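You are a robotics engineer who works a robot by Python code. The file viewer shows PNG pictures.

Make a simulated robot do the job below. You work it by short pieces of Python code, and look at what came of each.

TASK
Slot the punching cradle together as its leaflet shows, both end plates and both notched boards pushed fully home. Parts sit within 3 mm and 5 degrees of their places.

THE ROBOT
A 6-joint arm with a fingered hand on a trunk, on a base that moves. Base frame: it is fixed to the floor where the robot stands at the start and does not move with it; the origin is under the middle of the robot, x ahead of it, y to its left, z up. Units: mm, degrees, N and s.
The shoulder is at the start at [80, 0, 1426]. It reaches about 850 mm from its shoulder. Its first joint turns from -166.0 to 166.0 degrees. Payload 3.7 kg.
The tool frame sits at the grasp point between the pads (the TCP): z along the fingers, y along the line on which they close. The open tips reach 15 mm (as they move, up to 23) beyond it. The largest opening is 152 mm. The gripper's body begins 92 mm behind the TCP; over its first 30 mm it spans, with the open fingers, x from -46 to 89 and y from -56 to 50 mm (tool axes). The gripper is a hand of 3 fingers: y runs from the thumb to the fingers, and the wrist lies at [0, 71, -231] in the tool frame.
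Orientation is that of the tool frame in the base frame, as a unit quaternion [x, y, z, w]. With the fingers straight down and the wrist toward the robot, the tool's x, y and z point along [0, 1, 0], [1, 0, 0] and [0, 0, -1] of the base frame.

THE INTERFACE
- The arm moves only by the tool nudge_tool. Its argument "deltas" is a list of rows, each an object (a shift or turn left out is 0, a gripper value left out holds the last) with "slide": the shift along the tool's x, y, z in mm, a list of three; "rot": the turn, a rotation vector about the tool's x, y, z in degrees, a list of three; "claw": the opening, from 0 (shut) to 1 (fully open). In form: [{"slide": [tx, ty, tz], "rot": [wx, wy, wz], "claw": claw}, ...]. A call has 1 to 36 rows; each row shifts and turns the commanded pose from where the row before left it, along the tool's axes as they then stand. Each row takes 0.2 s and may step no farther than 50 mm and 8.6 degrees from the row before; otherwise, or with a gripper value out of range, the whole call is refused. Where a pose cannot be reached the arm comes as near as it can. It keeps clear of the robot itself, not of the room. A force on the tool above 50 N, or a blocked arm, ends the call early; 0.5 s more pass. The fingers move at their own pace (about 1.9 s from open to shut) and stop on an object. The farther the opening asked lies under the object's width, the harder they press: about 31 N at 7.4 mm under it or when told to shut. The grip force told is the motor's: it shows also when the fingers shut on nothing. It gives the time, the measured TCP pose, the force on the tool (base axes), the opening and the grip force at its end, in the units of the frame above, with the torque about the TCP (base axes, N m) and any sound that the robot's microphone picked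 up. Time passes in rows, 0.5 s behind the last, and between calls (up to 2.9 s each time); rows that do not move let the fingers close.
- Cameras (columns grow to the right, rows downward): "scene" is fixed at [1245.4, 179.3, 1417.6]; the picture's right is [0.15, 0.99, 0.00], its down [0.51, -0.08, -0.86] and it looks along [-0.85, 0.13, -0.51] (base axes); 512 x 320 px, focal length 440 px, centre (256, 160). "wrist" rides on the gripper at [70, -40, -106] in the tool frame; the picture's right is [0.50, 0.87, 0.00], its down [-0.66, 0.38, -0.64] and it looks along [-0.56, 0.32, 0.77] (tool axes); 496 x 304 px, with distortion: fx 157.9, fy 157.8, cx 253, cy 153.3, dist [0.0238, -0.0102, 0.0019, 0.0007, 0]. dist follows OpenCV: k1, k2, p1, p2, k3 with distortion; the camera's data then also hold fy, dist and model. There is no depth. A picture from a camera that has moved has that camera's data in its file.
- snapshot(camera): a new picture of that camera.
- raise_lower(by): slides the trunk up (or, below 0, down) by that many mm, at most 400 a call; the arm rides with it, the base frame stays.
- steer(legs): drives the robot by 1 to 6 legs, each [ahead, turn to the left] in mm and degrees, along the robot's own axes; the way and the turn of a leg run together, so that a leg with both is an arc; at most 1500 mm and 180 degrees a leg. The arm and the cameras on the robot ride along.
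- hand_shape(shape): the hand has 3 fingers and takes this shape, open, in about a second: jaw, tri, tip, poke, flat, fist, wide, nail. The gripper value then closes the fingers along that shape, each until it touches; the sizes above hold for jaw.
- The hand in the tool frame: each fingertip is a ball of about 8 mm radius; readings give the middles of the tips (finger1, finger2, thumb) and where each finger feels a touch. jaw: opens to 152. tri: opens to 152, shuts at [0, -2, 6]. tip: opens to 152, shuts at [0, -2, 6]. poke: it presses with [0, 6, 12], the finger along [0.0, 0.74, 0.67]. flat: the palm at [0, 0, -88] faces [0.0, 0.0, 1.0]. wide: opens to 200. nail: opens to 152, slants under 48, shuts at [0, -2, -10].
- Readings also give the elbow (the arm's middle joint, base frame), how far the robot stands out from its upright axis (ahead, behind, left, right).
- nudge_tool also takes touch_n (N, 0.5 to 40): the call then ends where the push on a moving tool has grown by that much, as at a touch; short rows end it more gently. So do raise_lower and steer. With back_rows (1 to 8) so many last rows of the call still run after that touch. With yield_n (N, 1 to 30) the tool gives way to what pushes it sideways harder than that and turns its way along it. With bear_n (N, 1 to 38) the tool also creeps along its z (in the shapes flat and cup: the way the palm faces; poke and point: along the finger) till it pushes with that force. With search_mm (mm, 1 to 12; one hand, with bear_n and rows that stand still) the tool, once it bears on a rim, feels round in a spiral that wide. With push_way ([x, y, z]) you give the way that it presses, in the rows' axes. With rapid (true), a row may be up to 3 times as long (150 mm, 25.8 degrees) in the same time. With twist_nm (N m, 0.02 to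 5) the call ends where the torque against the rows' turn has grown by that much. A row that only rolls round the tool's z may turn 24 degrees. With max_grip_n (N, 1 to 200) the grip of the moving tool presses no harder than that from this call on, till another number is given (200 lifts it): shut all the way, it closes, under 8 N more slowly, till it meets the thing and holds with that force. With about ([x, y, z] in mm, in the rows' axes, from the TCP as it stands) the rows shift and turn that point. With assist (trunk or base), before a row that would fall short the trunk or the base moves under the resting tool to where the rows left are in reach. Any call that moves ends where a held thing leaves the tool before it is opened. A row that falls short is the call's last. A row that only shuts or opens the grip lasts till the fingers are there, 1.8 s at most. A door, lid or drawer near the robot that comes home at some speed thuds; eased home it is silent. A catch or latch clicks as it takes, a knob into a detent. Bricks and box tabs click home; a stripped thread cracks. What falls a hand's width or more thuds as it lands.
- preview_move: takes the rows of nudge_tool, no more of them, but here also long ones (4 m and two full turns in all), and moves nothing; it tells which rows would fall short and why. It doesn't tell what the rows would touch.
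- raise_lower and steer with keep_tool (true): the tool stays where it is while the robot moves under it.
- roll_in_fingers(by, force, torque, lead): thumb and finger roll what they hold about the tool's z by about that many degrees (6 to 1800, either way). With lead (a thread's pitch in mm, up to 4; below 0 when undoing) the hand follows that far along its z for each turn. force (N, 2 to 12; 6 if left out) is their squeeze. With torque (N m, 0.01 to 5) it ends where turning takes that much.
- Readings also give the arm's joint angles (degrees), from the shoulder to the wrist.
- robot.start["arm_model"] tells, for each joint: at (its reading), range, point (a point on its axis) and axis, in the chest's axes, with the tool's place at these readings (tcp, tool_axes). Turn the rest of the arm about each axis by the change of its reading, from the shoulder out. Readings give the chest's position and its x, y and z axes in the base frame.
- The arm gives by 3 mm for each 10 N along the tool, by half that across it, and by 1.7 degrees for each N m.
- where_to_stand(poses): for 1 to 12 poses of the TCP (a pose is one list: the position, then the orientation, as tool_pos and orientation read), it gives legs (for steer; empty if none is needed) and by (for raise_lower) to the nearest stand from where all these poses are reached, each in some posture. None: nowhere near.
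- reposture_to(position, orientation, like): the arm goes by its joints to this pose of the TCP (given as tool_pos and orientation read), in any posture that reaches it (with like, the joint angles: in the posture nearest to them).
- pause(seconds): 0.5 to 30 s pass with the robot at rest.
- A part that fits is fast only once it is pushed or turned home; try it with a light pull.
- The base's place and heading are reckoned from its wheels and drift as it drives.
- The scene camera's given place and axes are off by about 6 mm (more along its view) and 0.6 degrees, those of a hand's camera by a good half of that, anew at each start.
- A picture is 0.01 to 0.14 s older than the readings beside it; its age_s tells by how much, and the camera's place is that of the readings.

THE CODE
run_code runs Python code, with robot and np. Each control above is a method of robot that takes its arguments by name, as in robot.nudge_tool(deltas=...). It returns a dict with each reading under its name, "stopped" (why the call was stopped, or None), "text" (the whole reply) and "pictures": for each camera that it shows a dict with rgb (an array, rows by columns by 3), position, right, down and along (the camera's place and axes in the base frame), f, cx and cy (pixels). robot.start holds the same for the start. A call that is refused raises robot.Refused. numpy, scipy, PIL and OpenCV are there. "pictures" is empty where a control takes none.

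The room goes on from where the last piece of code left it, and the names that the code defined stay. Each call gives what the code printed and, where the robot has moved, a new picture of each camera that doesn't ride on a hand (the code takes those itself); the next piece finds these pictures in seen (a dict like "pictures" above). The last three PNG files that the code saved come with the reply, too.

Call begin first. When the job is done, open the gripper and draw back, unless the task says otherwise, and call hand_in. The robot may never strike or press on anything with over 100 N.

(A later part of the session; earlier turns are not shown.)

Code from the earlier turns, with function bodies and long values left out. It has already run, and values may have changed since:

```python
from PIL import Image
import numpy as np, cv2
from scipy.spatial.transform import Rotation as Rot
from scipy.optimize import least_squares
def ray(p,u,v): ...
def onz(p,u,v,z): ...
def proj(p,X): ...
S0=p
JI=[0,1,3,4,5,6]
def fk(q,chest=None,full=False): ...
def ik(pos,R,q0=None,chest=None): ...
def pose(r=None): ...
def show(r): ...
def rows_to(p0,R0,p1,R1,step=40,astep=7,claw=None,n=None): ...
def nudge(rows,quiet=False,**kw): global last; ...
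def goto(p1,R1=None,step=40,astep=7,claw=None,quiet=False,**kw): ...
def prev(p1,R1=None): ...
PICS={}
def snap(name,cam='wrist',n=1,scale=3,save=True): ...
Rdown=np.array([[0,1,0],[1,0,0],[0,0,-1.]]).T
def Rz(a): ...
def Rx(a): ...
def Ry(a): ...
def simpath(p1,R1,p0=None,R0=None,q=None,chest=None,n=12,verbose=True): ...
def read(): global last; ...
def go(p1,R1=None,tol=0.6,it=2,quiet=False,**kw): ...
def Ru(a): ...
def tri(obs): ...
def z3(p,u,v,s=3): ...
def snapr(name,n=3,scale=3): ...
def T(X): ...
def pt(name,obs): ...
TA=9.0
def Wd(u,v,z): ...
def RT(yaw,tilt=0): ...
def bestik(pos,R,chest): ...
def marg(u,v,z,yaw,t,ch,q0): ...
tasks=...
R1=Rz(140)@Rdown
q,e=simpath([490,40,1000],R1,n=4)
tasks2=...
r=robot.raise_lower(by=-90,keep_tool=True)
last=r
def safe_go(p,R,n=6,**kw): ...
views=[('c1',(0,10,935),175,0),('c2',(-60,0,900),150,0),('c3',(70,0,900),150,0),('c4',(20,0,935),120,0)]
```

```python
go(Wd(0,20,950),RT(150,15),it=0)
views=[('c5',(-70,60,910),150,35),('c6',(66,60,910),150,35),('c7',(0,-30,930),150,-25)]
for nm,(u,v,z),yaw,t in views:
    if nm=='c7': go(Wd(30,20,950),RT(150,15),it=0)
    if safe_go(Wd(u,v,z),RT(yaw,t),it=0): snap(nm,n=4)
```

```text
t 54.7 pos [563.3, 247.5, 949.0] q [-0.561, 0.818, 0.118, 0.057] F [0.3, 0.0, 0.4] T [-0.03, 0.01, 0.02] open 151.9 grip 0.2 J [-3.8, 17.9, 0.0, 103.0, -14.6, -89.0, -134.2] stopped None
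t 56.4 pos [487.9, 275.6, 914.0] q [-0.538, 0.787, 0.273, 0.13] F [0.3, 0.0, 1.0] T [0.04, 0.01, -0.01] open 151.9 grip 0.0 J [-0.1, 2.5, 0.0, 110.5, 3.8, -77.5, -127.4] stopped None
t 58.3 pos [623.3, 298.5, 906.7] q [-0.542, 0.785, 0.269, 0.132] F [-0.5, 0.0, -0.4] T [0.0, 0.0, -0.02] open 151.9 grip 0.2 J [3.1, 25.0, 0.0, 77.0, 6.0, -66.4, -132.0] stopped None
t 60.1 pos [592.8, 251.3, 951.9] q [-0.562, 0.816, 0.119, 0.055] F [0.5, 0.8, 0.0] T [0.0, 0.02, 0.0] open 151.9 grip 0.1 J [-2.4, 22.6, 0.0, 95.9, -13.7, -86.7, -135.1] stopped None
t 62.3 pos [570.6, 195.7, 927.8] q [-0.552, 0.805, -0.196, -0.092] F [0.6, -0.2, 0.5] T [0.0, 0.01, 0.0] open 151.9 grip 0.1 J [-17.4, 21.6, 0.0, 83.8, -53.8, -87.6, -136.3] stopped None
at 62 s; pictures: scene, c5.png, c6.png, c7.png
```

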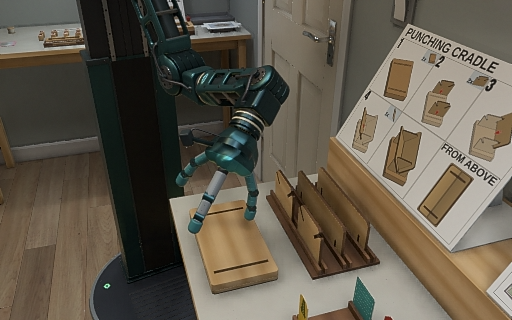

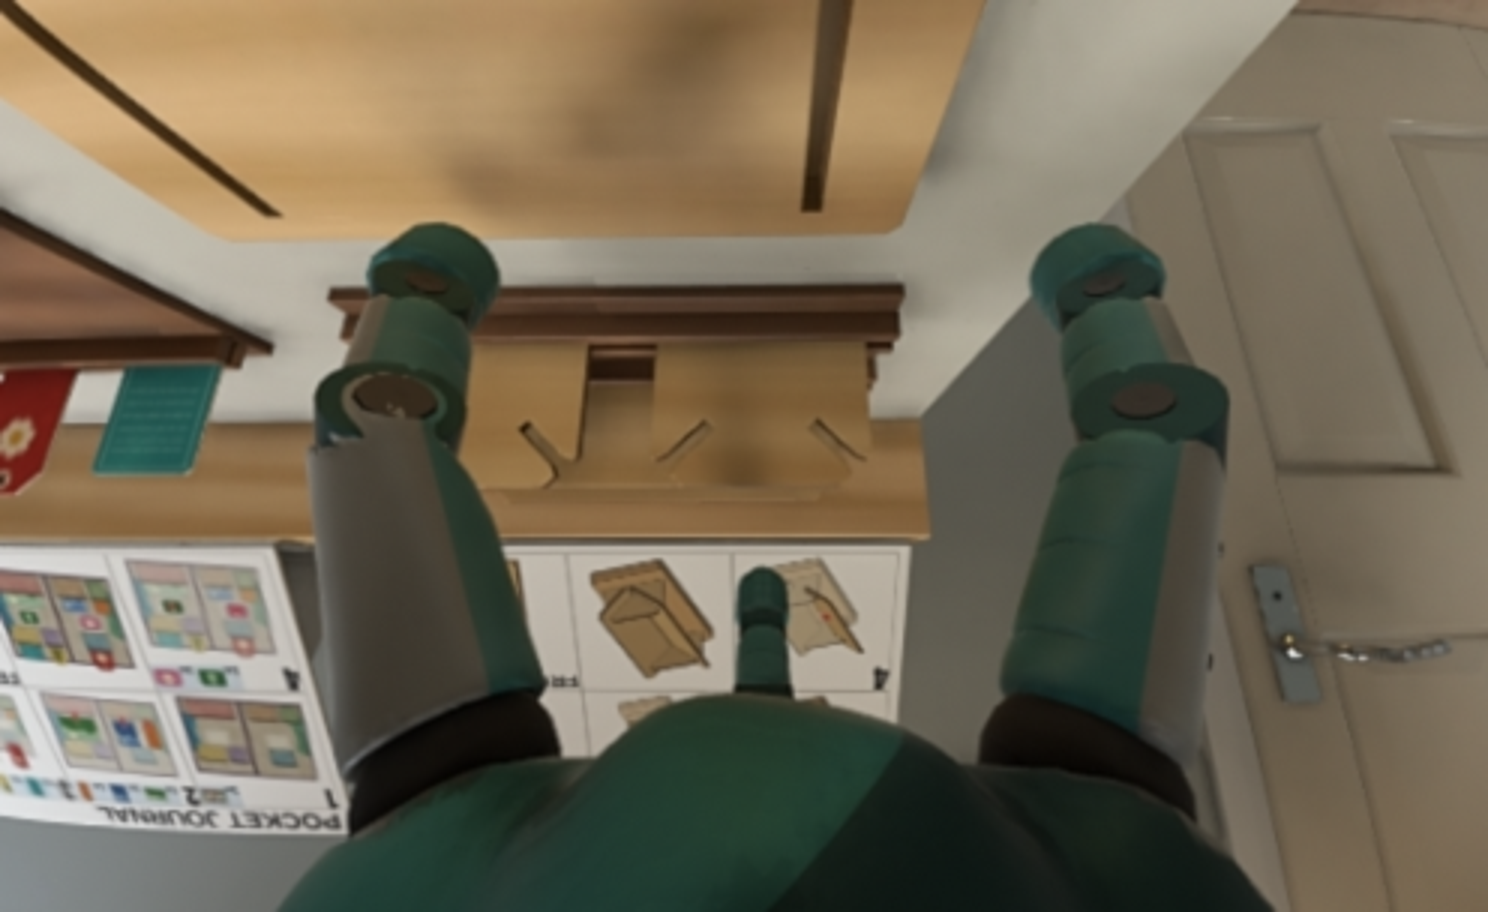

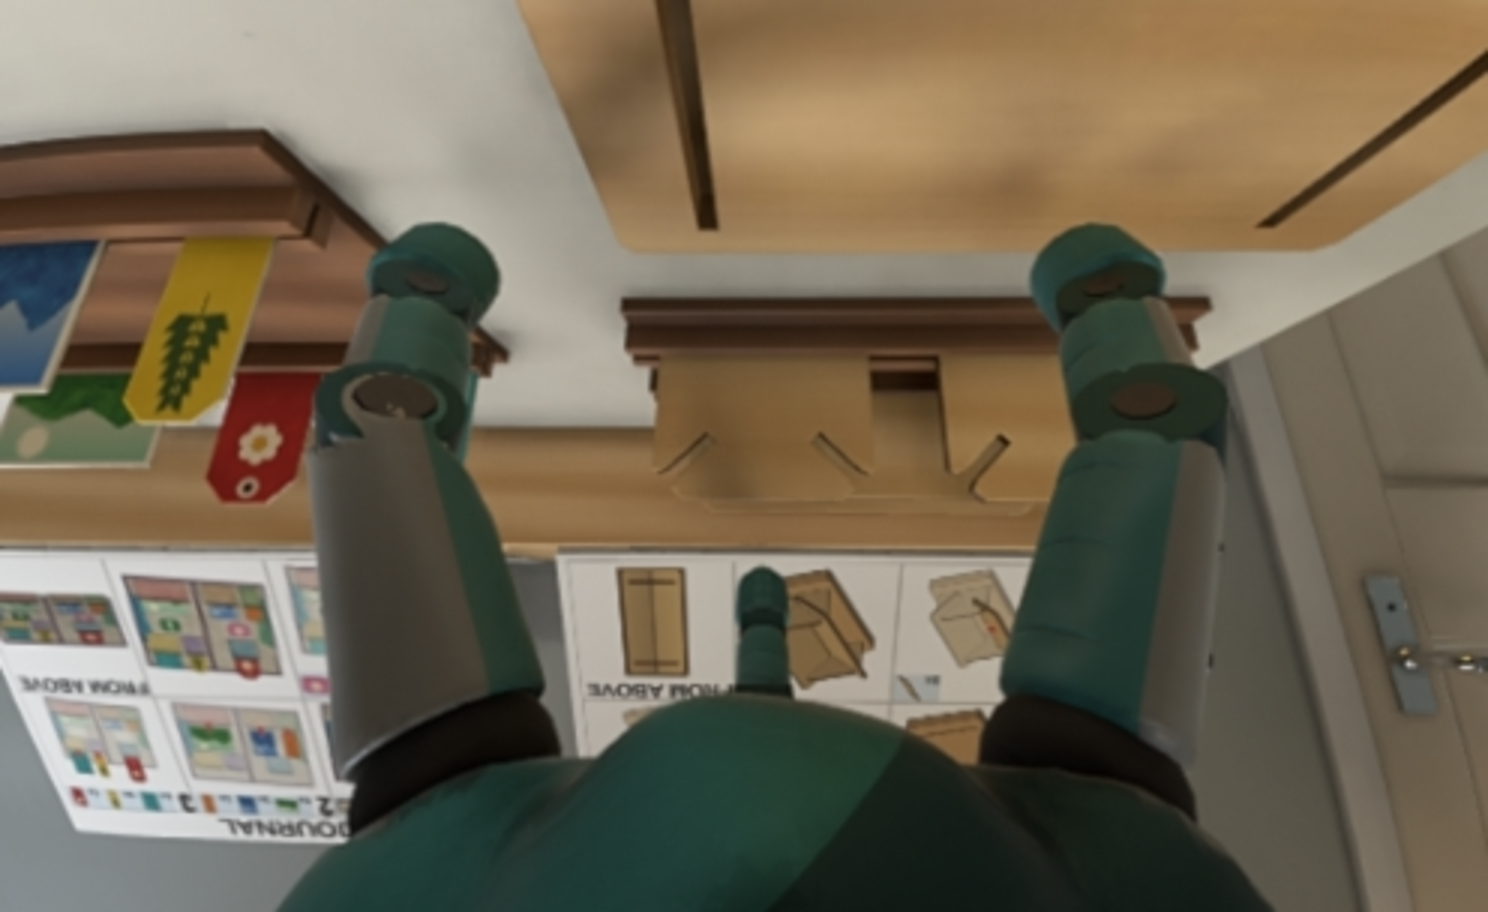

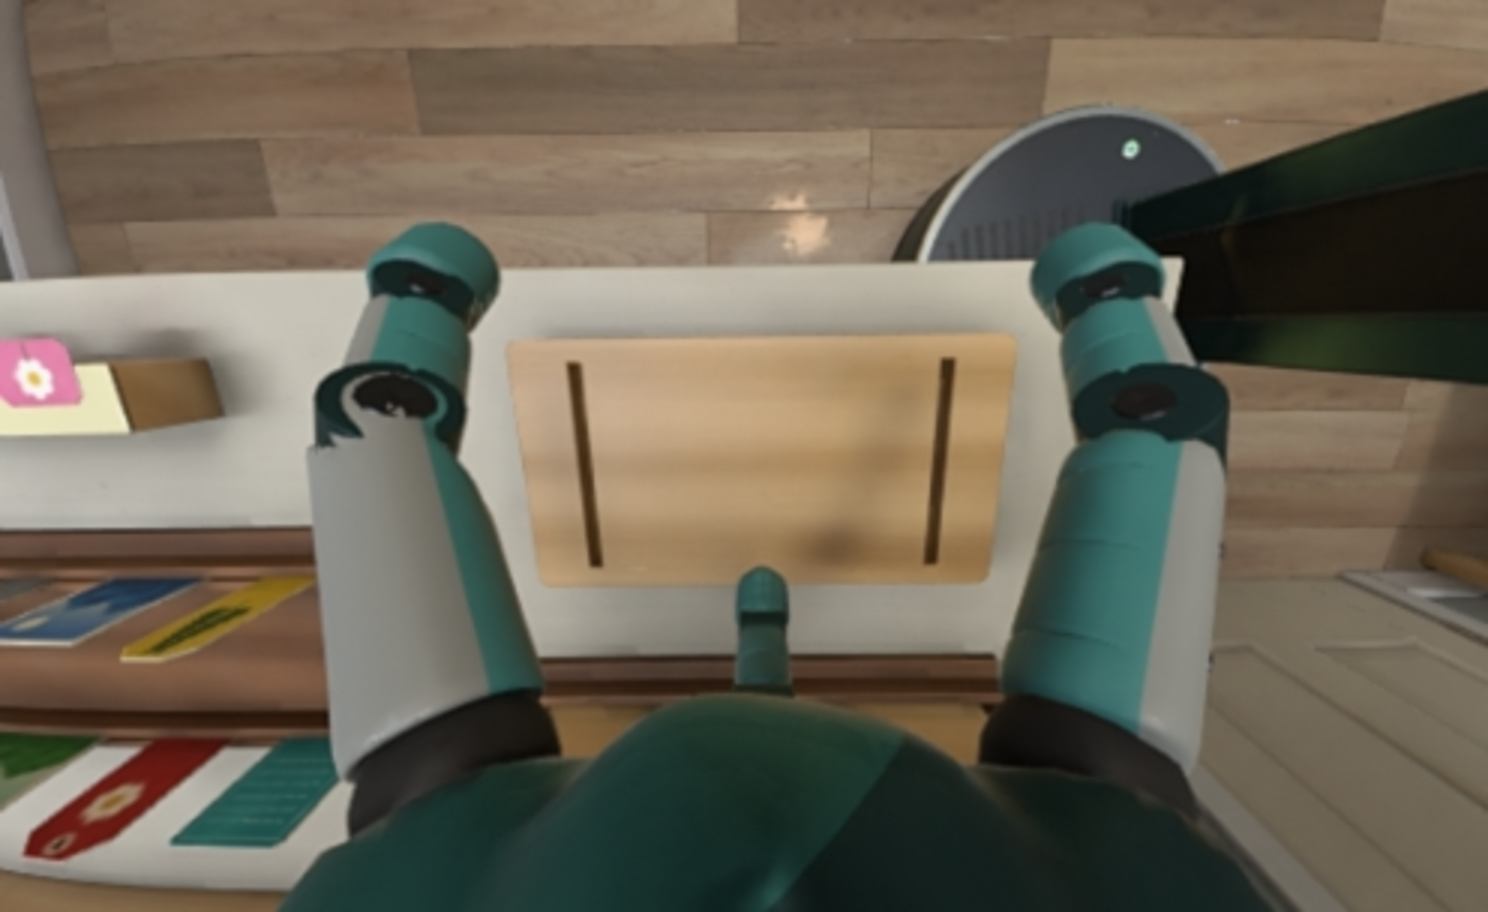

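```python
def repost(p,R,seed):
    global last
    q,e=ik(np.array(p,float),R,seed); print('ik',q.round(0),round(e,2))
    assert e<1
    q0=np.array(last['joint angles'])
    for s in np.linspace(0,1,7):
        pp,RR=fk(q0+(q-q0)*s); print('   ',T(pp)[0].round(0),(Rz(-TA)@RR[:,2]).round(2))
    return q
go(Wd(0,-10,1010),RT(165,0),it=0)
q=repost(Wd(0,0,1010),RT(-100,0),[-5,30,0,80,35,-100,130])
```

```text
t 64.3 pos [571.9, 217.2, 1010.4] q [-0.668, 0.744, -0.001, -0.001] F [-0.7, -0.4, 0.0] T [-0.02, 0.02, -0.05] open 151.9 grip 0.1 J [-5.9, 23.0, 0.0, 109.2, -20.2, -96.4, -156.8] stopped None
ik [   6.   28.    0.  100.   41. -110.  126.] 0.0
    [   3.  -11. 1011.] [-0. -0. -1.]
    [  30.   71. 1028.] [ 0.16  0.53 -0.83]
    [  79.  100. 1070.] [ 0.49  0.7  -0.52]
    [ 123.   72. 1090.] [ 0.79  0.49 -0.37]
    [ 129.   21. 1068.] [ 0.84  0.13 -0.53]
    [  82.  -10. 1027.] [ 0.54 -0.08 -0.84]
    [  -0.    0. 1010.] [ 0.  0. -1.]
at 64 s; pictures: scene
```

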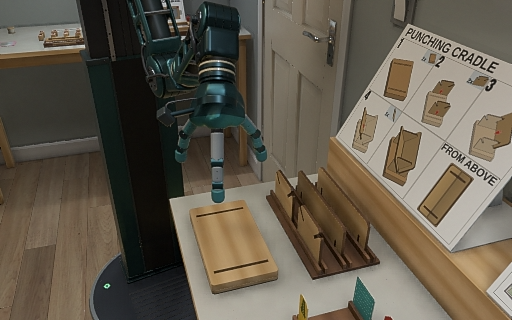

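```python
def do_repost(p,R,q):
    global last
    r=robot.reposture_to(position=[float(x) for x in p],orientation=[float(x) for x in Rot.from_matrix(R).as_quat()],like=[float(x) for x in q]); last=r; show(r); print(r['chest position']); read(); return r
do_repost(Wd(0,0,1010),RT(-100,0),q)
views=[('c8',(-10,0,950),-100,0),('c9',(-20,60,980),-125,0),('c10',(0,150,985),-90,0)]
for nm,(u,v,z),yaw,t in views:
    if safe_go(Wd(u,v,z),RT(yaw,t),it=0): snap(nm,n=4)
```

```text
t 70.5 pos [567.7, 227.7, 1010.2] q [1.0, -0.01, -0.001, -0.001] F [-1.1, -0.6, 0.6] T [0.01, -0.02, 0.01] open 151.9 grip 0.2 J [6.6, 28.3, 0.0, 99.5, 41.5, -109.9, 125.7] stopped None
[82.0, 29.1, 1391.8]
t 72.5 pos [555.3, 223.1, 948.8] q [1.0, -0.006, 0.002, 0.0] F [0.5, 0.0, 0.1] T [-0.01, -0.01, -0.02] open 151.9 grip 0.1 J [6.8, 22.0, 0.0, 96.0, 39.7, -102.7, 118.3] stopped None
t 74.3 pos [538.9, 283.7, 981.9] q [0.974, -0.225, 0.0, 0.002] F [0.6, 0.3, -0.6] T [0.02, -0.02, -0.01] open 151.9 grip 0.0 J [-4.9, 21.1, 0.0, 105.2, 23.8, -93.1, 149.5] stopped None
t 76.5 pos [543.5, 376.3, 982.7] q [0.997, 0.074, 0.001, 0.0] F [0.4, 0.4, 0.2] T [-0.02, 0.01, -0.04] open 151.9 grip 0.0 J [-11.8, 34.0, 0.0, 82.5, 36.5, -96.5, 124.2] stopped None
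at 76 s; pictures: scene, c8.png, c9.png, c10.png
```

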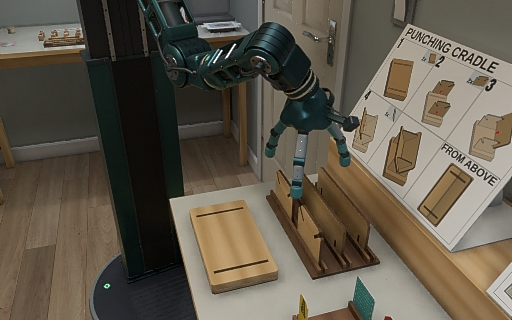

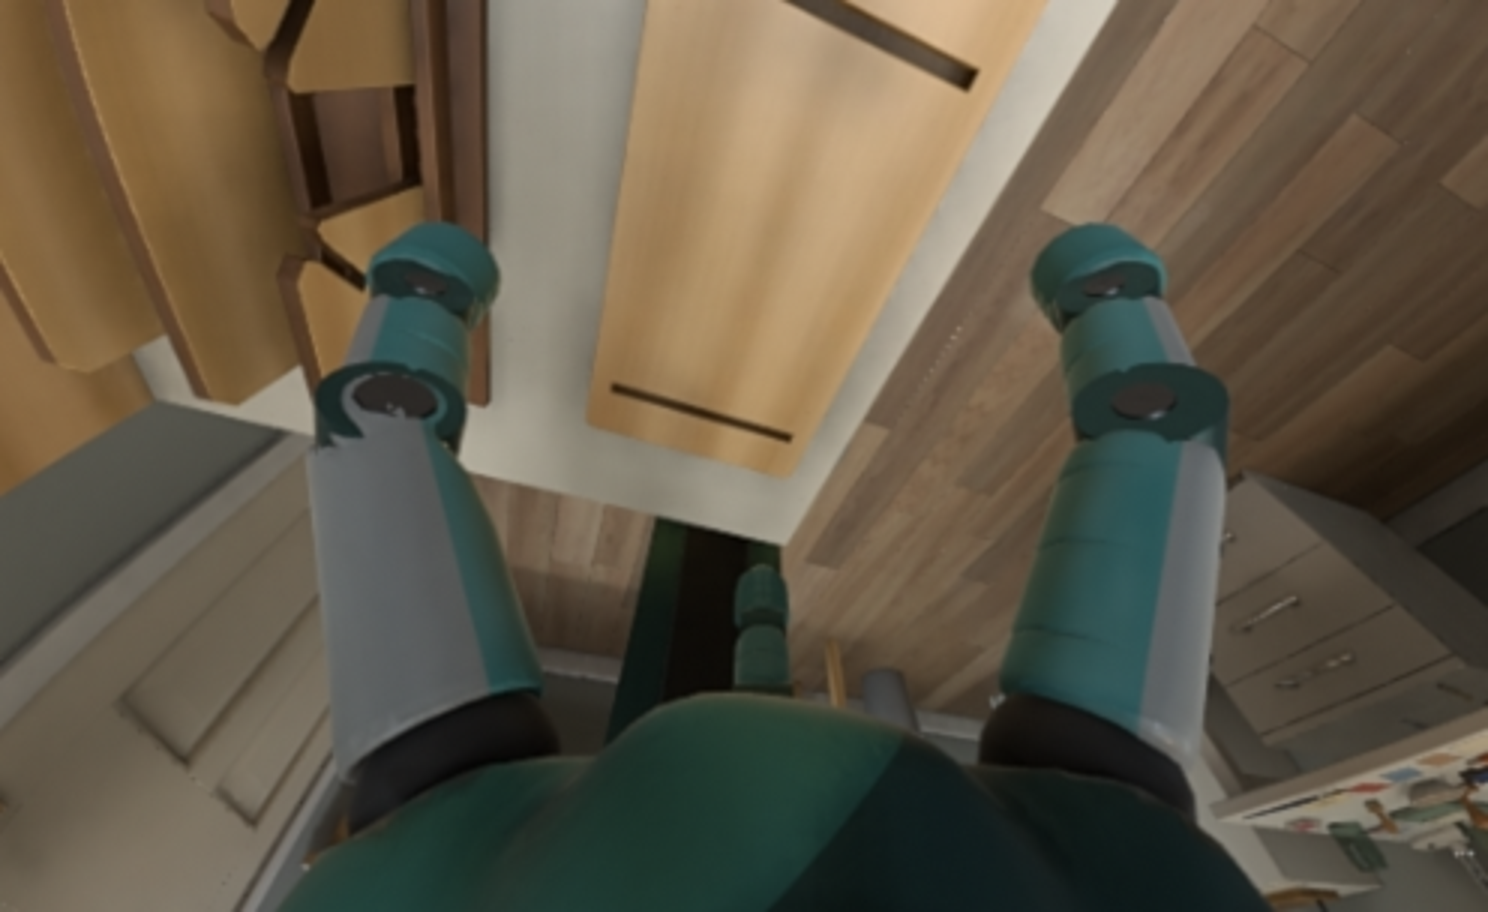

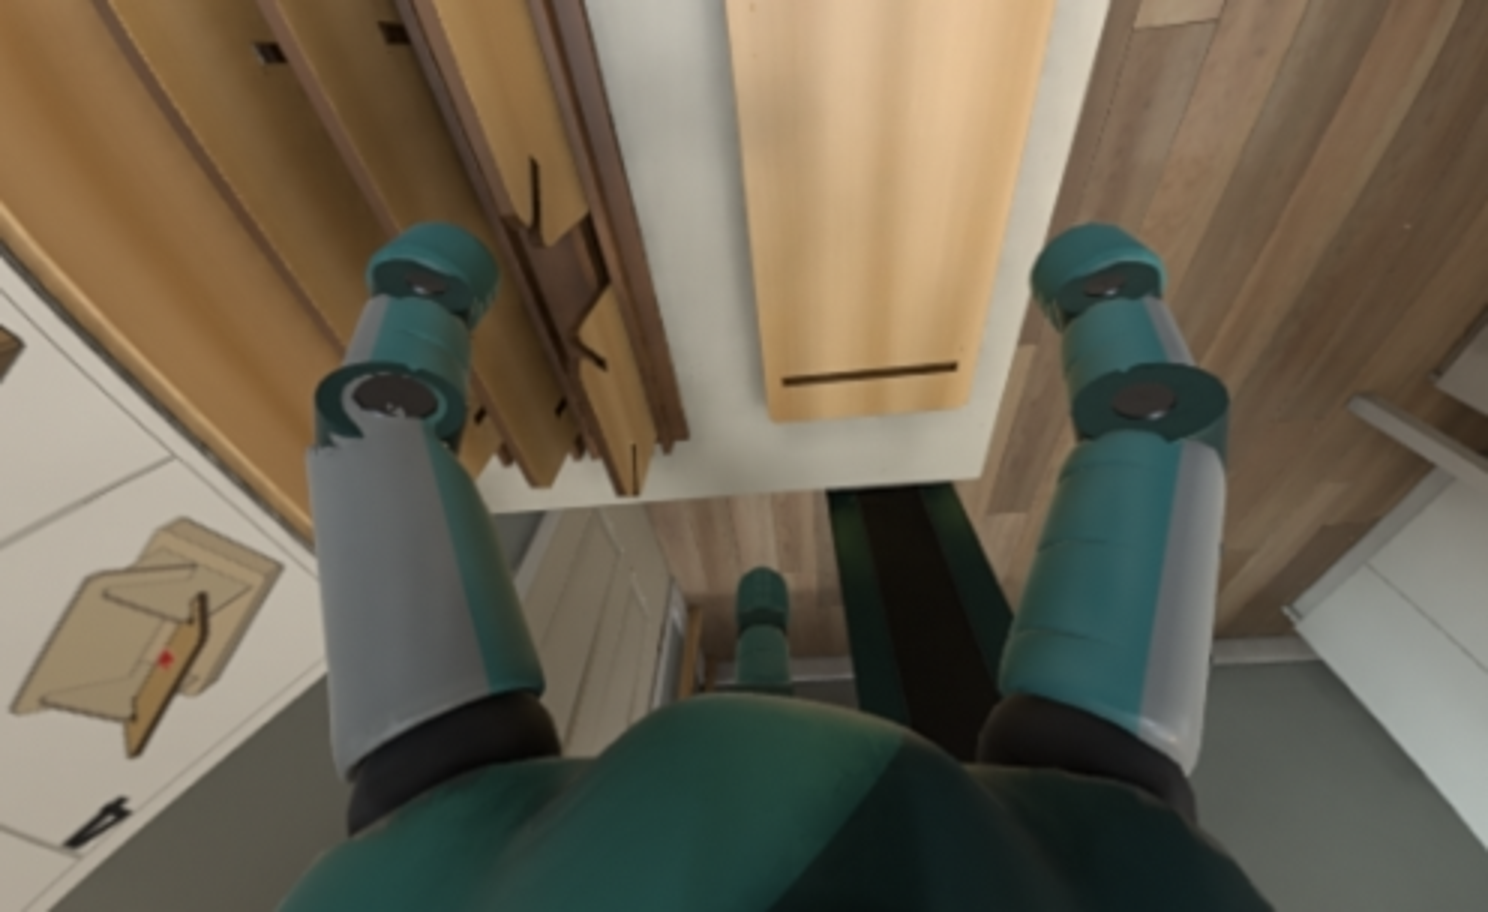

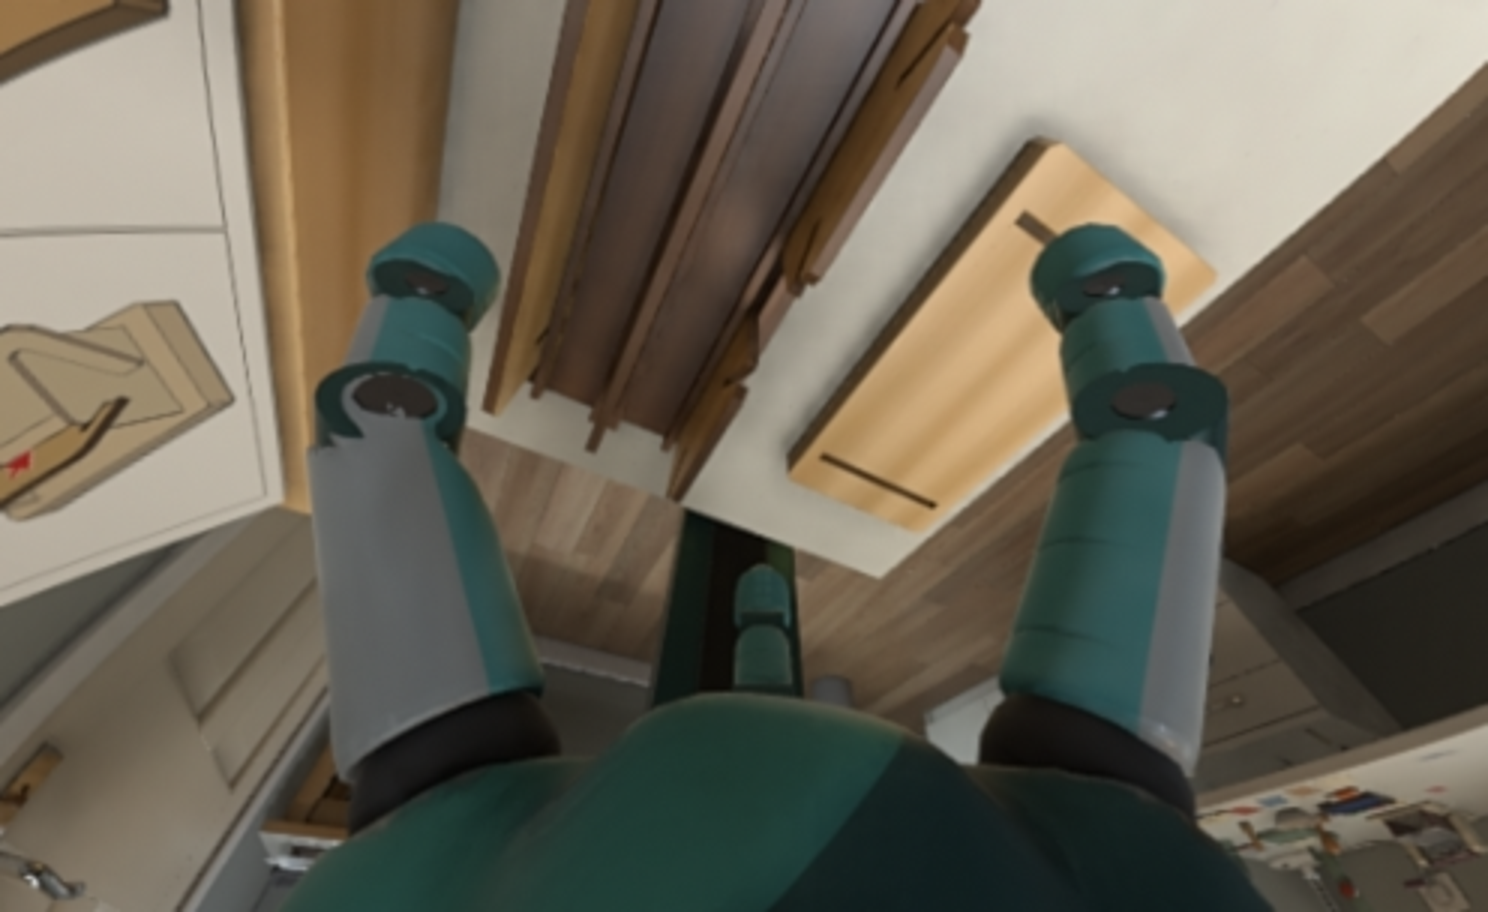

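```python
from scipy.ndimage import map_coordinates, gaussian_filter
def polymask(polys,grow=4):
    m=np.zeros((304,496),np.uint8)
    for pl in polys: cv2.fillPoly(m,[(np.array(pl)/3).round().astype(np.int32)],1)
    m=cv2.dilate(m,np.ones((2*grow+1,2*grow+1),np.uint8))
    yy,xx=np.mgrid[:304,:496]
    m[np.hypot(xx-253,yy-153)>215]=1
    m[:3]=1;m[-3:]=1
    return m>0
MOPEN=polymask([[(370,260),(410,222),(460,222),(500,265),(470,350),(470,450),(545,690),(560,760),(700,695),(735,690),(735,580),(762,562),(790,580),(795,695),(980,760),(1000,680),(1060,460),(1060,340),(1030,270),(1070,222),(1120,222),(1168,265),(1195,360),(1230,385),(1225,560),(1200,790),(1280,912),(280,912),(340,790),(305,450),(315,385),(345,360)]])
DEL=np.zeros(6)
def camfix(p,dl=None,extra=None):
    dl=DEL if dl is None else dl
    if extra is not None: dl=dl+extra
    Rc=np.array([p['right'],p['down'],p['along']]).T
    U,_,Vt=np.linalg.svd(Rc); Rc=U@Vt
    R2=Rc@Rot.from_rotvec(np.radians(dl[3:])).as_matrix()
    q=dict(p); q['position']=np.array(p['position'])+Rc@dl[:3]; q['right'],q['down'],q['along']=R2.T
    return q
def chan(p,c):
    k='_'+c
    if k not in p:
        a=p['rgb'].astype(np.float32)
        p[k]={'g':a.mean(2),'w':a[...,0]-a[...,2],'r':a[...,0],'b':a[...,2]}[c]
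    return p[k]
def find_edges(p,cam,segs,mask,rad=3,thr=4,step=2.0):
    # segs: list of (A,B,inside point offset,channel,sign[,visible]) ; sign>0: value rises toward 'inside'
    out=[]
    for si,sg in enumerate(segs):
        A,B,ins,c,sign=sg[:5]
        if len(sg)>5 and not sg[5](cam['position']): continue
        if min((A-cam['position'])@cam['along'],(B-cam['position'])@cam['along'])<10: continue
        ab=proj(cam,[A,B]); n=int(min(60,max(2,np.linalg.norm(ab[0]-ab[1])/step)))
        ts=(np.arange(n)+.5)/n; X=A+np.outer(ts,B-A)
        Xc=X-cam['position']; okr=np.hypot(Xc@cam['right'],Xc@cam['down'])<1.4*(Xc@cam['along']) if 'dist' in cam else np.ones(n,bool)
        x=proj(cam,X); tg=proj(cam,X+(B-A)/np.linalg.norm(B-A)*.1)-x; tg/=np.linalg.norm(tg,axis=1)[:,None]
        nr=np.stack([-tg[:,1],tg[:,0]],1); nr*=np.sign(((proj(cam,X+ins)-x)*nr).sum(1))[:,None]
        img=chan(p,c); ss=np.arange(-rad-1,rad+1.01,.25); H,Wi=img.shape
        for t,xx,nn,ok in zip(ts,x,nr,okr):
            if not ok or not(3<xx[0]<Wi-4 and 3<xx[1]<H-4): continue
            if mask is not None and mask[int(round(xx[1])),int(round(xx[0]))]: continue
            pts=xx+np.outer(ss,nn); v=map_coordinates(img,[pts[:,1],pts[:,0]],order=1,mode='nearest')
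            g=(v[4:]-v[:-4])*(sign if sign else 1); sg_=ss[2:-2]
            if not sign: g=abs(g)
            i=np.argmax(g)
            if g[i]<thr or i<2 or i>len(g)-3: continue
            lo=i
            while lo>0 and g[lo-1]>0.5*g[i]: lo-=1
            hi=i
            while hi<len(g)-1 and g[hi+1]>0.5*g[i]: hi+=1
            w_=g[lo:hi+1]-0.5*g[i]; s0=(w_*sg_[lo:hi+1]).sum()/w_.sum()
            out.append((si,t,*(xx+s0*nn),*nn))
    return np.array(out).reshape(-1,6)
def edge_res(cam,segs,E):
    if len(E)==0: return np.zeros(0)
    A=np.array([s[0] for s in segs]); B=np.array([s[1] for s in segs]); i=E[:,0].astype(int)
    X=A[i]+(B[i]-A[i])*E[:,1:2]
    return ((proj(cam,X)-E[:,2:4])*E[:,4:6]).sum(1)
def base_segs(b):
    u0,v0,yaw,z,s,w_,l,L,Wb=b
    R=Rz(TA+yaw); c=Wd(u0,v0,z); f=lambda a,b_:c+R@np.array([a,b_,0.]); eu,ev=R[:,0],R[:,1]
    S=[]
    for k in (-1,1):
        for j in (-1,1):
            S.append((f(k*s+j*w_/2,-l+2),f(k*s+j*w_/2,l-2),-j*eu,'g',-1))
            S.append((f(k*s-1.5,j*l),f(k*s+1.5,j*l),-j*ev,'g',-1))
        S.append((f(k*L,-Wb+8),f(k*L,Wb-8),-k*eu,'w',1,lambda cp,k=k:k*((cp-c)@eu)<L-5))
        S.append((f(-L+8,k*Wb),f(L-8,k*Wb),-k*ev,'w',1,lambda cp,k=k:k*((cp-c)@ev)<Wb-5))
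    return S
def overlay(p,cam,segs,name,E=None,box=None,sc=3):
    H,Wi=p['rgb'].shape[:2]
    x0,y0,x1,y1=box if box else (0,0,Wi,H)
    im=np.array(Image.fromarray(p['rgb'][y0:y1,x0:x1]).resize(((x1-x0)*sc,(y1-y0)*sc),Image.BICUBIC))
    f=lambda x:((x-[x0,y0]+.5)*sc-.5)
    for s in segs:
        X=s[0]+np.outer(np.linspace(0,1,12),s[1]-s[0]); Xc=X-cam['position']
        ok=np.hypot(Xc@cam['right'],Xc@cam['down'])<1.6*(Xc@cam['along'])
        if ok.sum()>1: cv2.polylines(im,[(f(proj(cam,X[ok]))*16).round().astype(np.int32)],False,(0,255,255),1,cv2.LINE_AA,4)
    if E is not None:
        for e in E: cv2.circle(im,tuple(f(e[2:4]).round().astype(int)),1,(255,0,0),-1)
    if name: Image.fromarray(im).save(name+'.png')
    return im
b0=np.array([0,0,0,836,85.5,6.5,52,112,65.])
ims=[overlay(PICS[n],camfix(PICS[n]),base_segs(b0),None,sc=2) for n in ('c2','c7','c8','c9')]
Image.fromarray(np.vstack([np.hstack(ims[:2]),np.hstack(ims[2:])])).save('ov.png')
```

```text
at 76 s; pictures: ov.png
```

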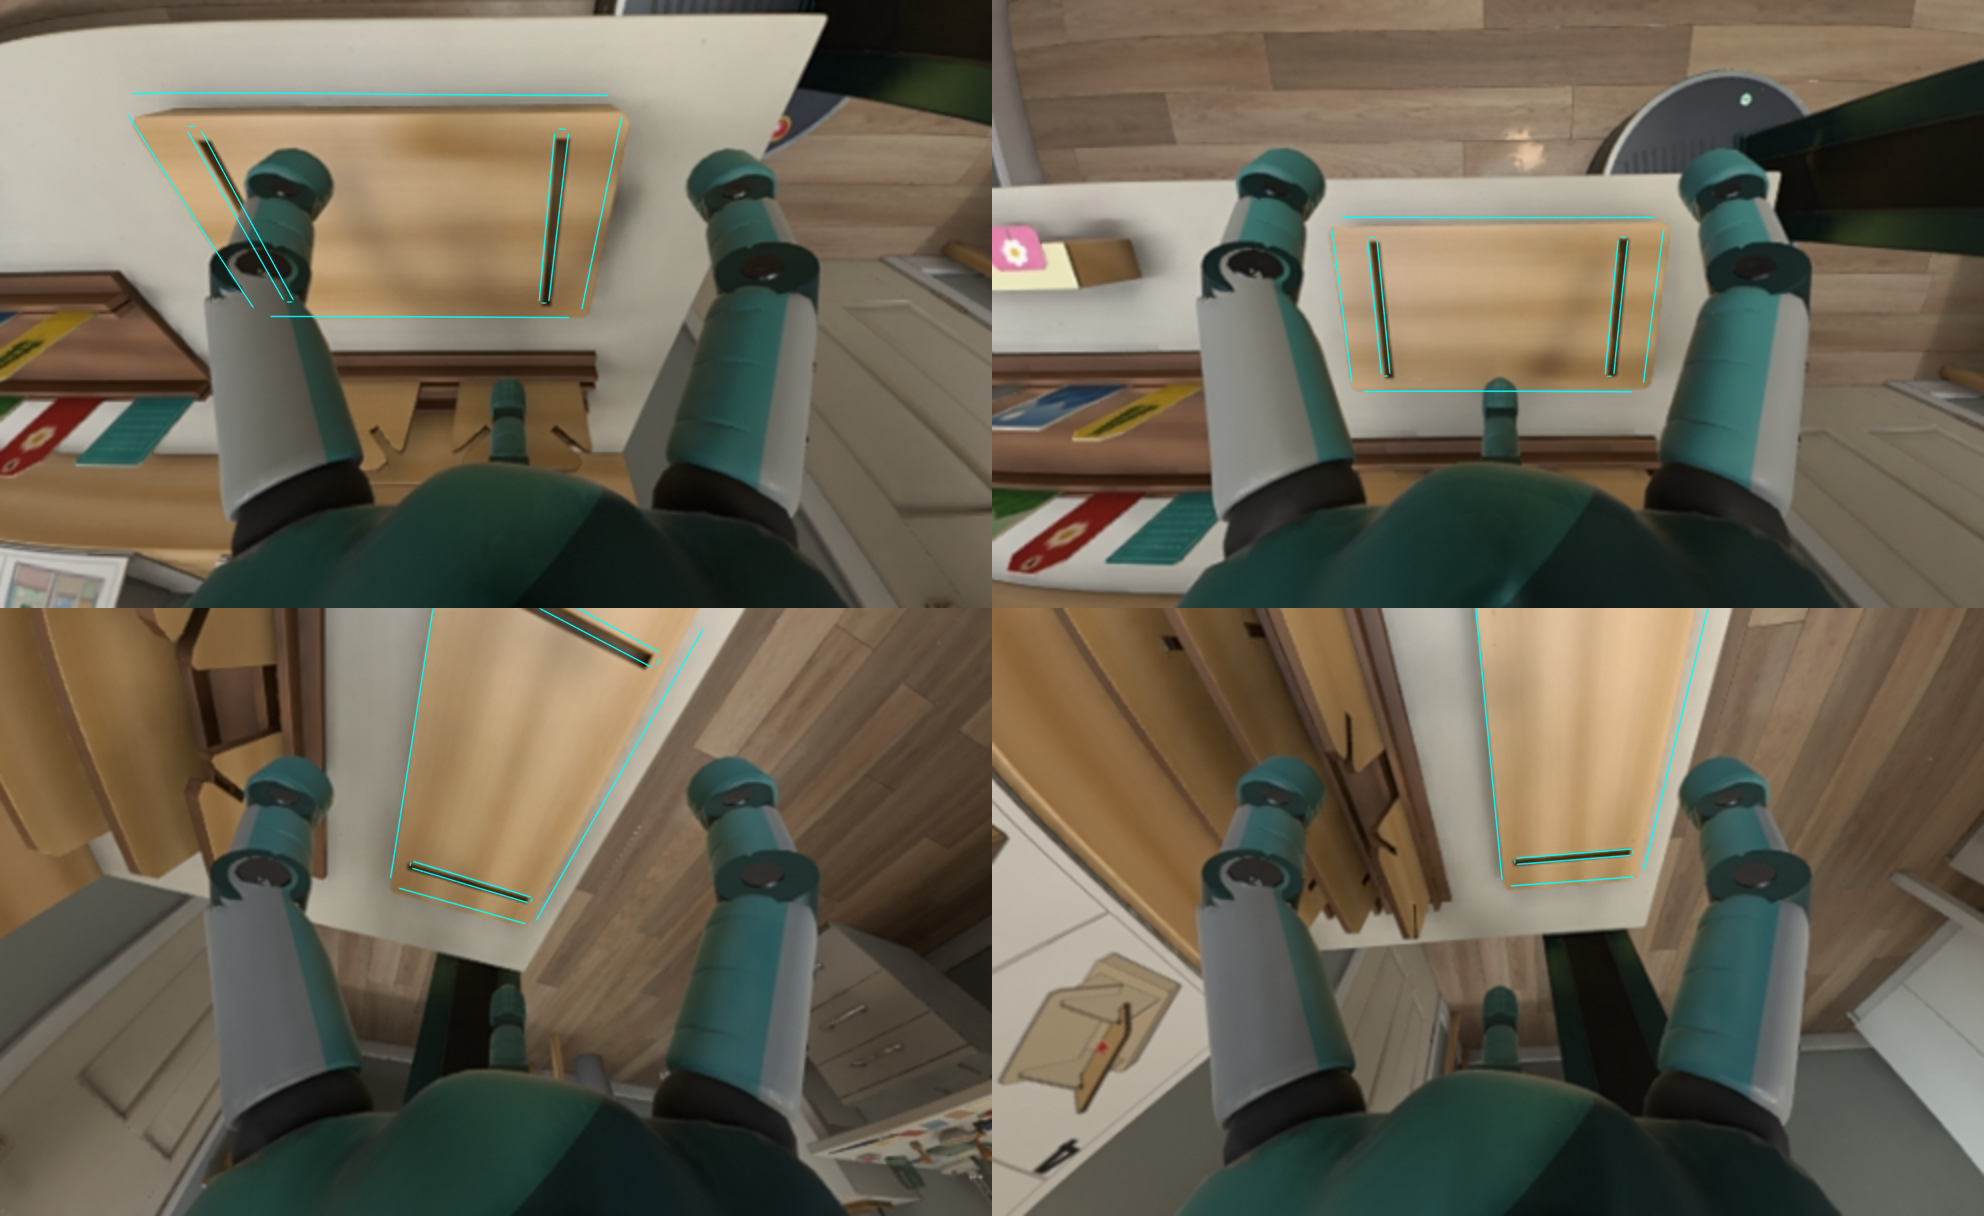

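```python
EX={}
def calib(names,b,dl,rads=(6,4,2.5,2),ps=0.5,pa=0.1,verbose=True):
    N=len(names); ex=np.zeros((N,6)); b=b.copy(); dl=dl.copy()
    for rad in rads:
        sg=base_segs(b); Es=[find_edges(PICS[n],camfix(PICS[n],dl,ex[i]),sg,MOPEN,rad=rad,thr=6) for i,n in enumerate(names)]
        def f(x):
            sg=base_segs(x[:9]); e=x[15:].reshape(N,6)
            r=np.concatenate([edge_res(camfix(PICS[n],x[9:15],e[i]),sg,Es[i]) for i,n in enumerate(names)])/0.5
            r=np.sign(r)*np.sqrt(2*(np.sqrt(1+r*r)-1))
            return np.r_[r,x[9:12]/4,x[12:15]/.4,(e/[ps,ps,ps,pa,pa,pa]).ravel()]
        r=least_squares(f,np.r_[b,dl,ex.ravel()],max_nfev=15)
        b=r.x[:9]; dl=r.x[9:15]; ex=r.x[15:].reshape(N,6)
        print(rad,b,dl)
    sd=np.sqrt(np.diag(np.linalg.inv(r.jac.T@r.jac))); print('sd',sd[:15])
    sg=base_segs(b)
    for i,n in enumerate(names):
        rr=edge_res(camfix(PICS[n],dl,ex[i]),sg,Es[i]); print(n,len(rr),np.round(np.median(abs(rr)),2),ex[i]); EX[n]=ex[i]
    return b,dl
b0=np.array([-0.5,1,0,835,85.5,6.5,51.5,114,62.])
names=['c%d'%i for i in range(1,11)]
B,DEL=calib(names,b0,np.zeros(6))
ims=[overlay(PICS[n],camfix(PICS[n],DEL,EX[n]),base_segs(B),None,sc=2) for n in ('c2','c6','c8','c10')]
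Image.fromarray(np.vstack([np.hstack(ims[:2]),np.hstack(ims[2:])])).save('ov.png')
```

```text
6 [ -1.57   3.09   0.77 840.64  85.04   6.47  51.45 115.    61.99] [-0.51  1.57 -3.91 -0.16  0.09 -0.1 ]
4 [ -1.55   3.26   0.81 841.53  85.1    6.47  51.46 115.06  62.01] [-0.55  2.22 -4.82 -0.17  0.08 -0.11]
2.5 [ -1.55   3.27   0.81 841.55  85.1    6.47  51.47 115.06  62.  ] [-0.56  2.23 -4.85 -0.17  0.08 -0.11]
2 [ -1.55   3.27   0.81 841.55  85.1    6.47  51.48 115.06  62.  ] [-0.56  2.23 -4.85 -0.17  0.08 -0.11]
sd [0.3  0.28 0.11 0.81 0.25 0.04 0.18 0.34 0.19 0.39 0.56 0.6  0.07 0.09 0.09]
c1 290 0.07 [ 0.14  0.6  -0.9  -0.03  0.07  0.03]
c2 226 0.06 [ 0.15 -0.04 -0.58  0.02 -0.04 -0.07]
c3 242 0.07 [-0.42 -0.15  0.45  0.03 -0.   -0.05]
c4 265 0.06 [ 0.52 -0.4   0.15  0.06  0.    0.04]
c5 174 0.09 [-0.9  -0.26  0.79 -0.06 -0.03 -0.  ]
c6 177 0.12 [ 0.33 -0.17 -0.47  0.07 -0.01  0.04]
c7 260 0.06 [ 0.02  0.07  0.43 -0.01 -0.02  0.01]
c8 257 0.08 [ 0.33 -0.04 -0.   -0.01  0.05  0.  ]
c9 188 0.05 [-0.18  0.52 -0.02 -0.1  -0.01 -0.  ]
c10 139 0.05 [ 0.   -0.1   0.07  0.01 -0.01 -0.01]
at 76 s; pictures: ov.png
```

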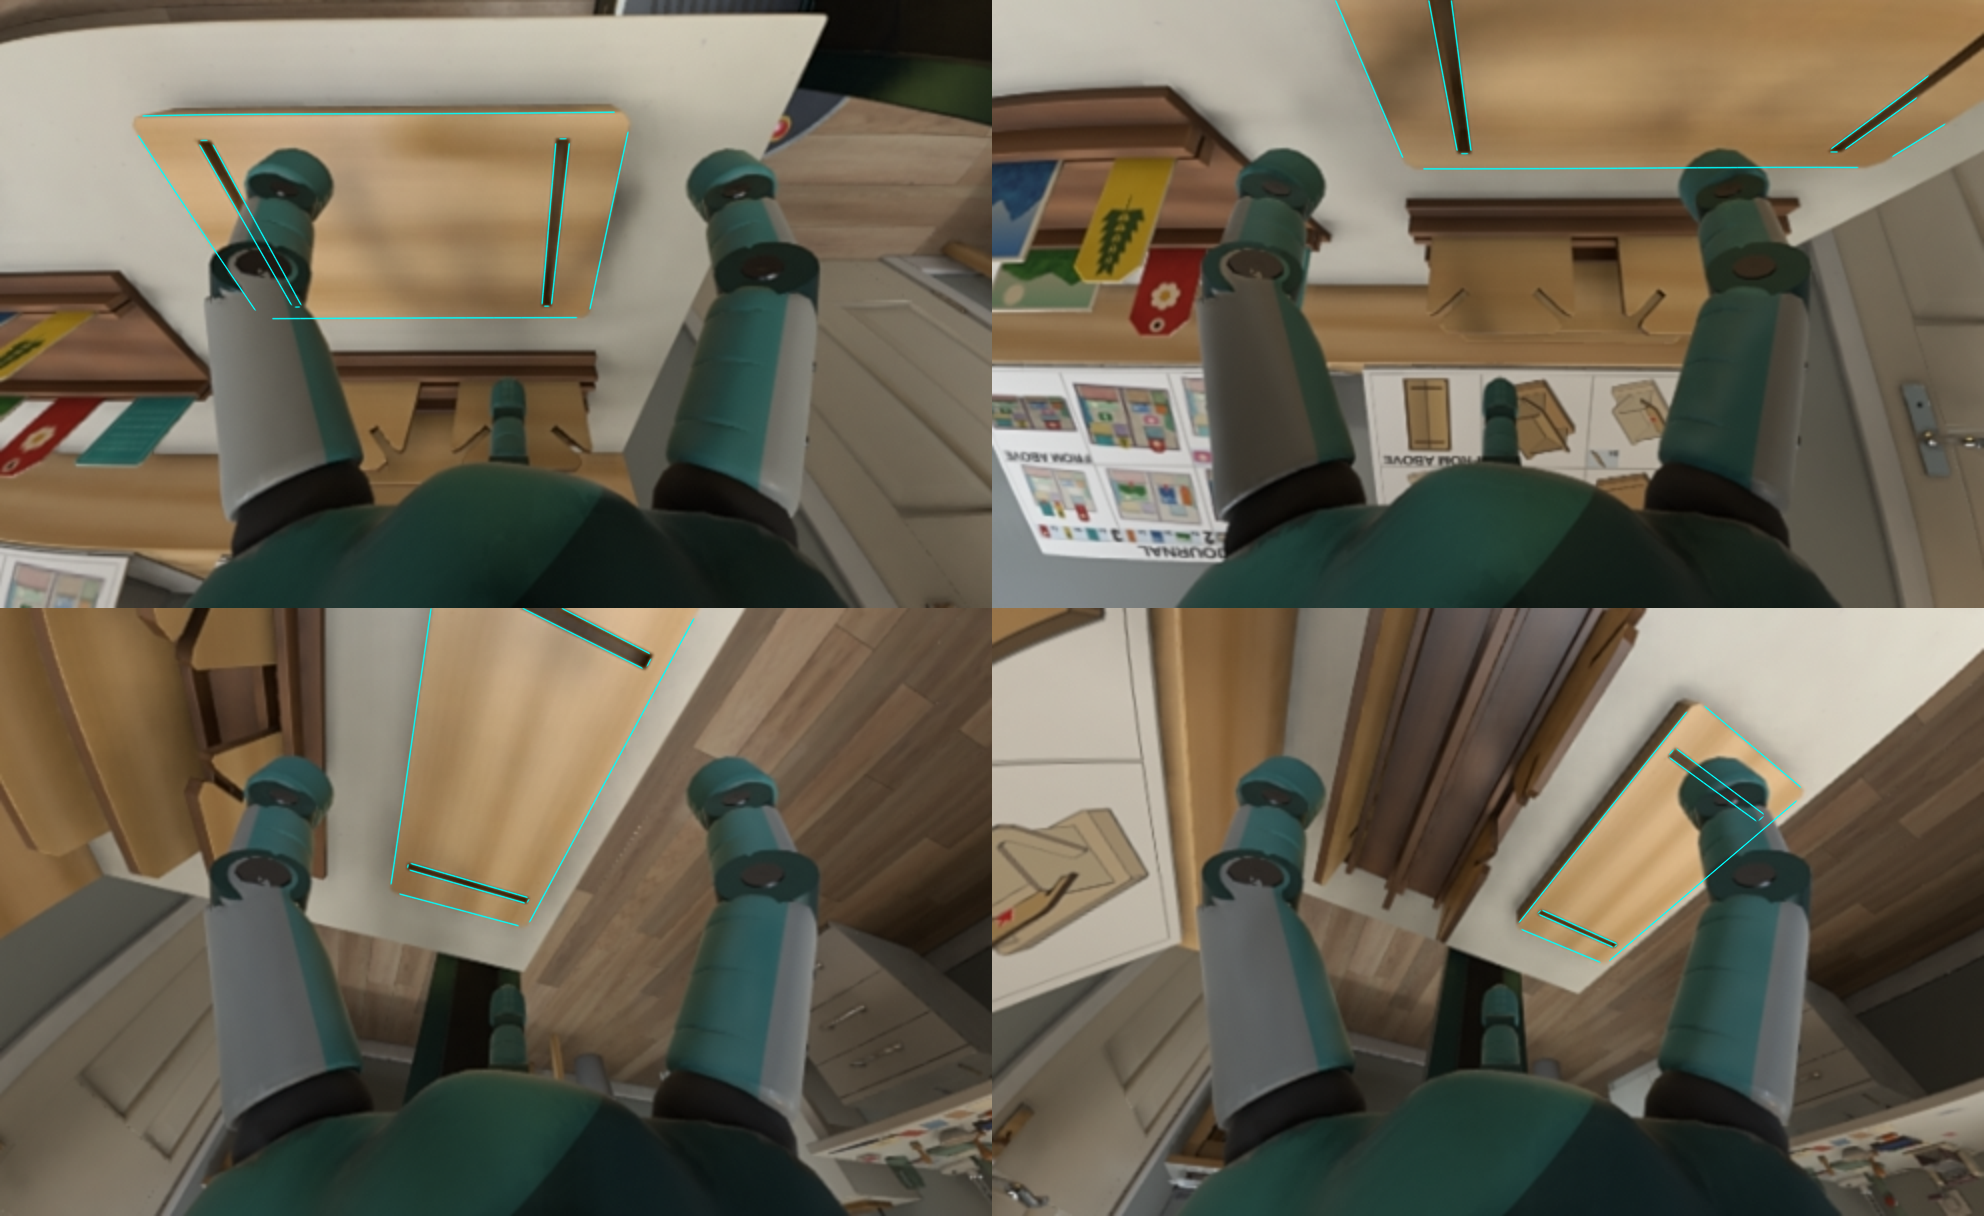

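```python
O=Wd(B[0],B[1],0); TA=TA+B[2]; B[:3]=0
def T(X): return (np.atleast_2d(X)-O)@Rz(TA)
print(O,TA)
def C(n): return camfix(PICS[n],DEL,EX.get(n))
def ortho(cam,org,e1,e2,r1,r2,res=0.2):
    a=np.arange(r1[0],r1[1],res); b=np.arange(r2[1],r2[0],-res); A_g,B_g=np.meshgrid(a,b)
    X=org+A_g.reshape(-1,1)*e1+B_g.reshape(-1,1)*e2
    x=proj(cam,X).astype(np.float32).reshape(len(b),len(a),2)
    im=cv2.remap(cam['rgb'],x[...,0],x[...,1],cv2.INTER_CUBIC)
    for t in range(int(np.ceil(r1[0]/10))*10,int(r1[1]),10):
        i=int((t-r1[0])/res); cv2.line(im,(i,0),(i,8),(0,255,255),1); cv2.putText(im,str(t),(i-10,20),0,.35,(0,255,255),1)
    for t in range(int(np.ceil(r2[0]/10))*10,int(r2[1]),10):
        i=int((r2[1]-t)/res); cv2.line(im,(0,i),(8,i),(0,255,255),1); cv2.putText(im,str(t),(10,i+4),0,.35,(0,255,255),1)
    return im
EU=Rz(TA)[:,0];EV=Rz(TA)[:,1];EZ=np.array([0,0,1.])
pt('P1 slot end outer',[z3(C('c2'),831,641),z3(C('c5'),814,421)])
pt('P1 slot end inner',[z3(C('c2'),731,641),z3(C('c5'),710,423),z3(C('c6'),1004,439),z3(C('c3'),993,631),z3(C('c4'),1026,515)])
pt('P2 slot end inner',[z3(C('c2'),560,643),z3(C('c5'),524,426),z3(C('c6'),818,435),z3(C('c3'),820,630),z3(C('c4'),860,571)])
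pt('B1 notch2',[z3(C('c9'),383,32),z3(C('c8'),383,32)][:1]+[z3(S0,1005,718)])
ims=[ortho(C(n),Wd(0,133,0),EU,EZ,(-135,135),(820,925),.2) for n in ('c5','c6')]
Image.fromarray(np.vstack(ims)).save('ov.png')
ims=[ortho(C(n),Wd(0,0,z),EU,EV,(-135,135),(115,260),.25) for n,z in (('c10',912),('c10',902))]
Image.fromarray(np.vstack(ims)).save('ov2.png')
```

```text
[564.96 229.99   0.  ] 9.807062906784479
P1 slot end outer [448.86 352.04 880.29] [-93.61 140.04 880.29] [array([-0.1, -0. ]), array([0.1, 0. ])]
P1 slot end inner [498.43 358.28 882.31] [-43.7  137.74 882.31] [array([0.5, 0.4]), array([-0.3,  0.3]), array([ 0.2, -0.3]), array([-0.3, -0.1]), array([-0.2, -0.3])]
P2 slot end inner [583.91 372.19 882.75] [ 42.9  136.89 882.75] [array([ 0.1, -0.1]), array([ 0.3, -0.3]), array([-0.3,  0.9]), array([-0.1,  0. ]), array([-0.1, -0.5])]
B1 notch2 [616.88 430.83 846.89] [ 85.37 189.06 846.89] [array([ 2. , -0.1]), array([ 0.8, -0.5])]
at 76 s; pictures: ov.png, ov2.png
```

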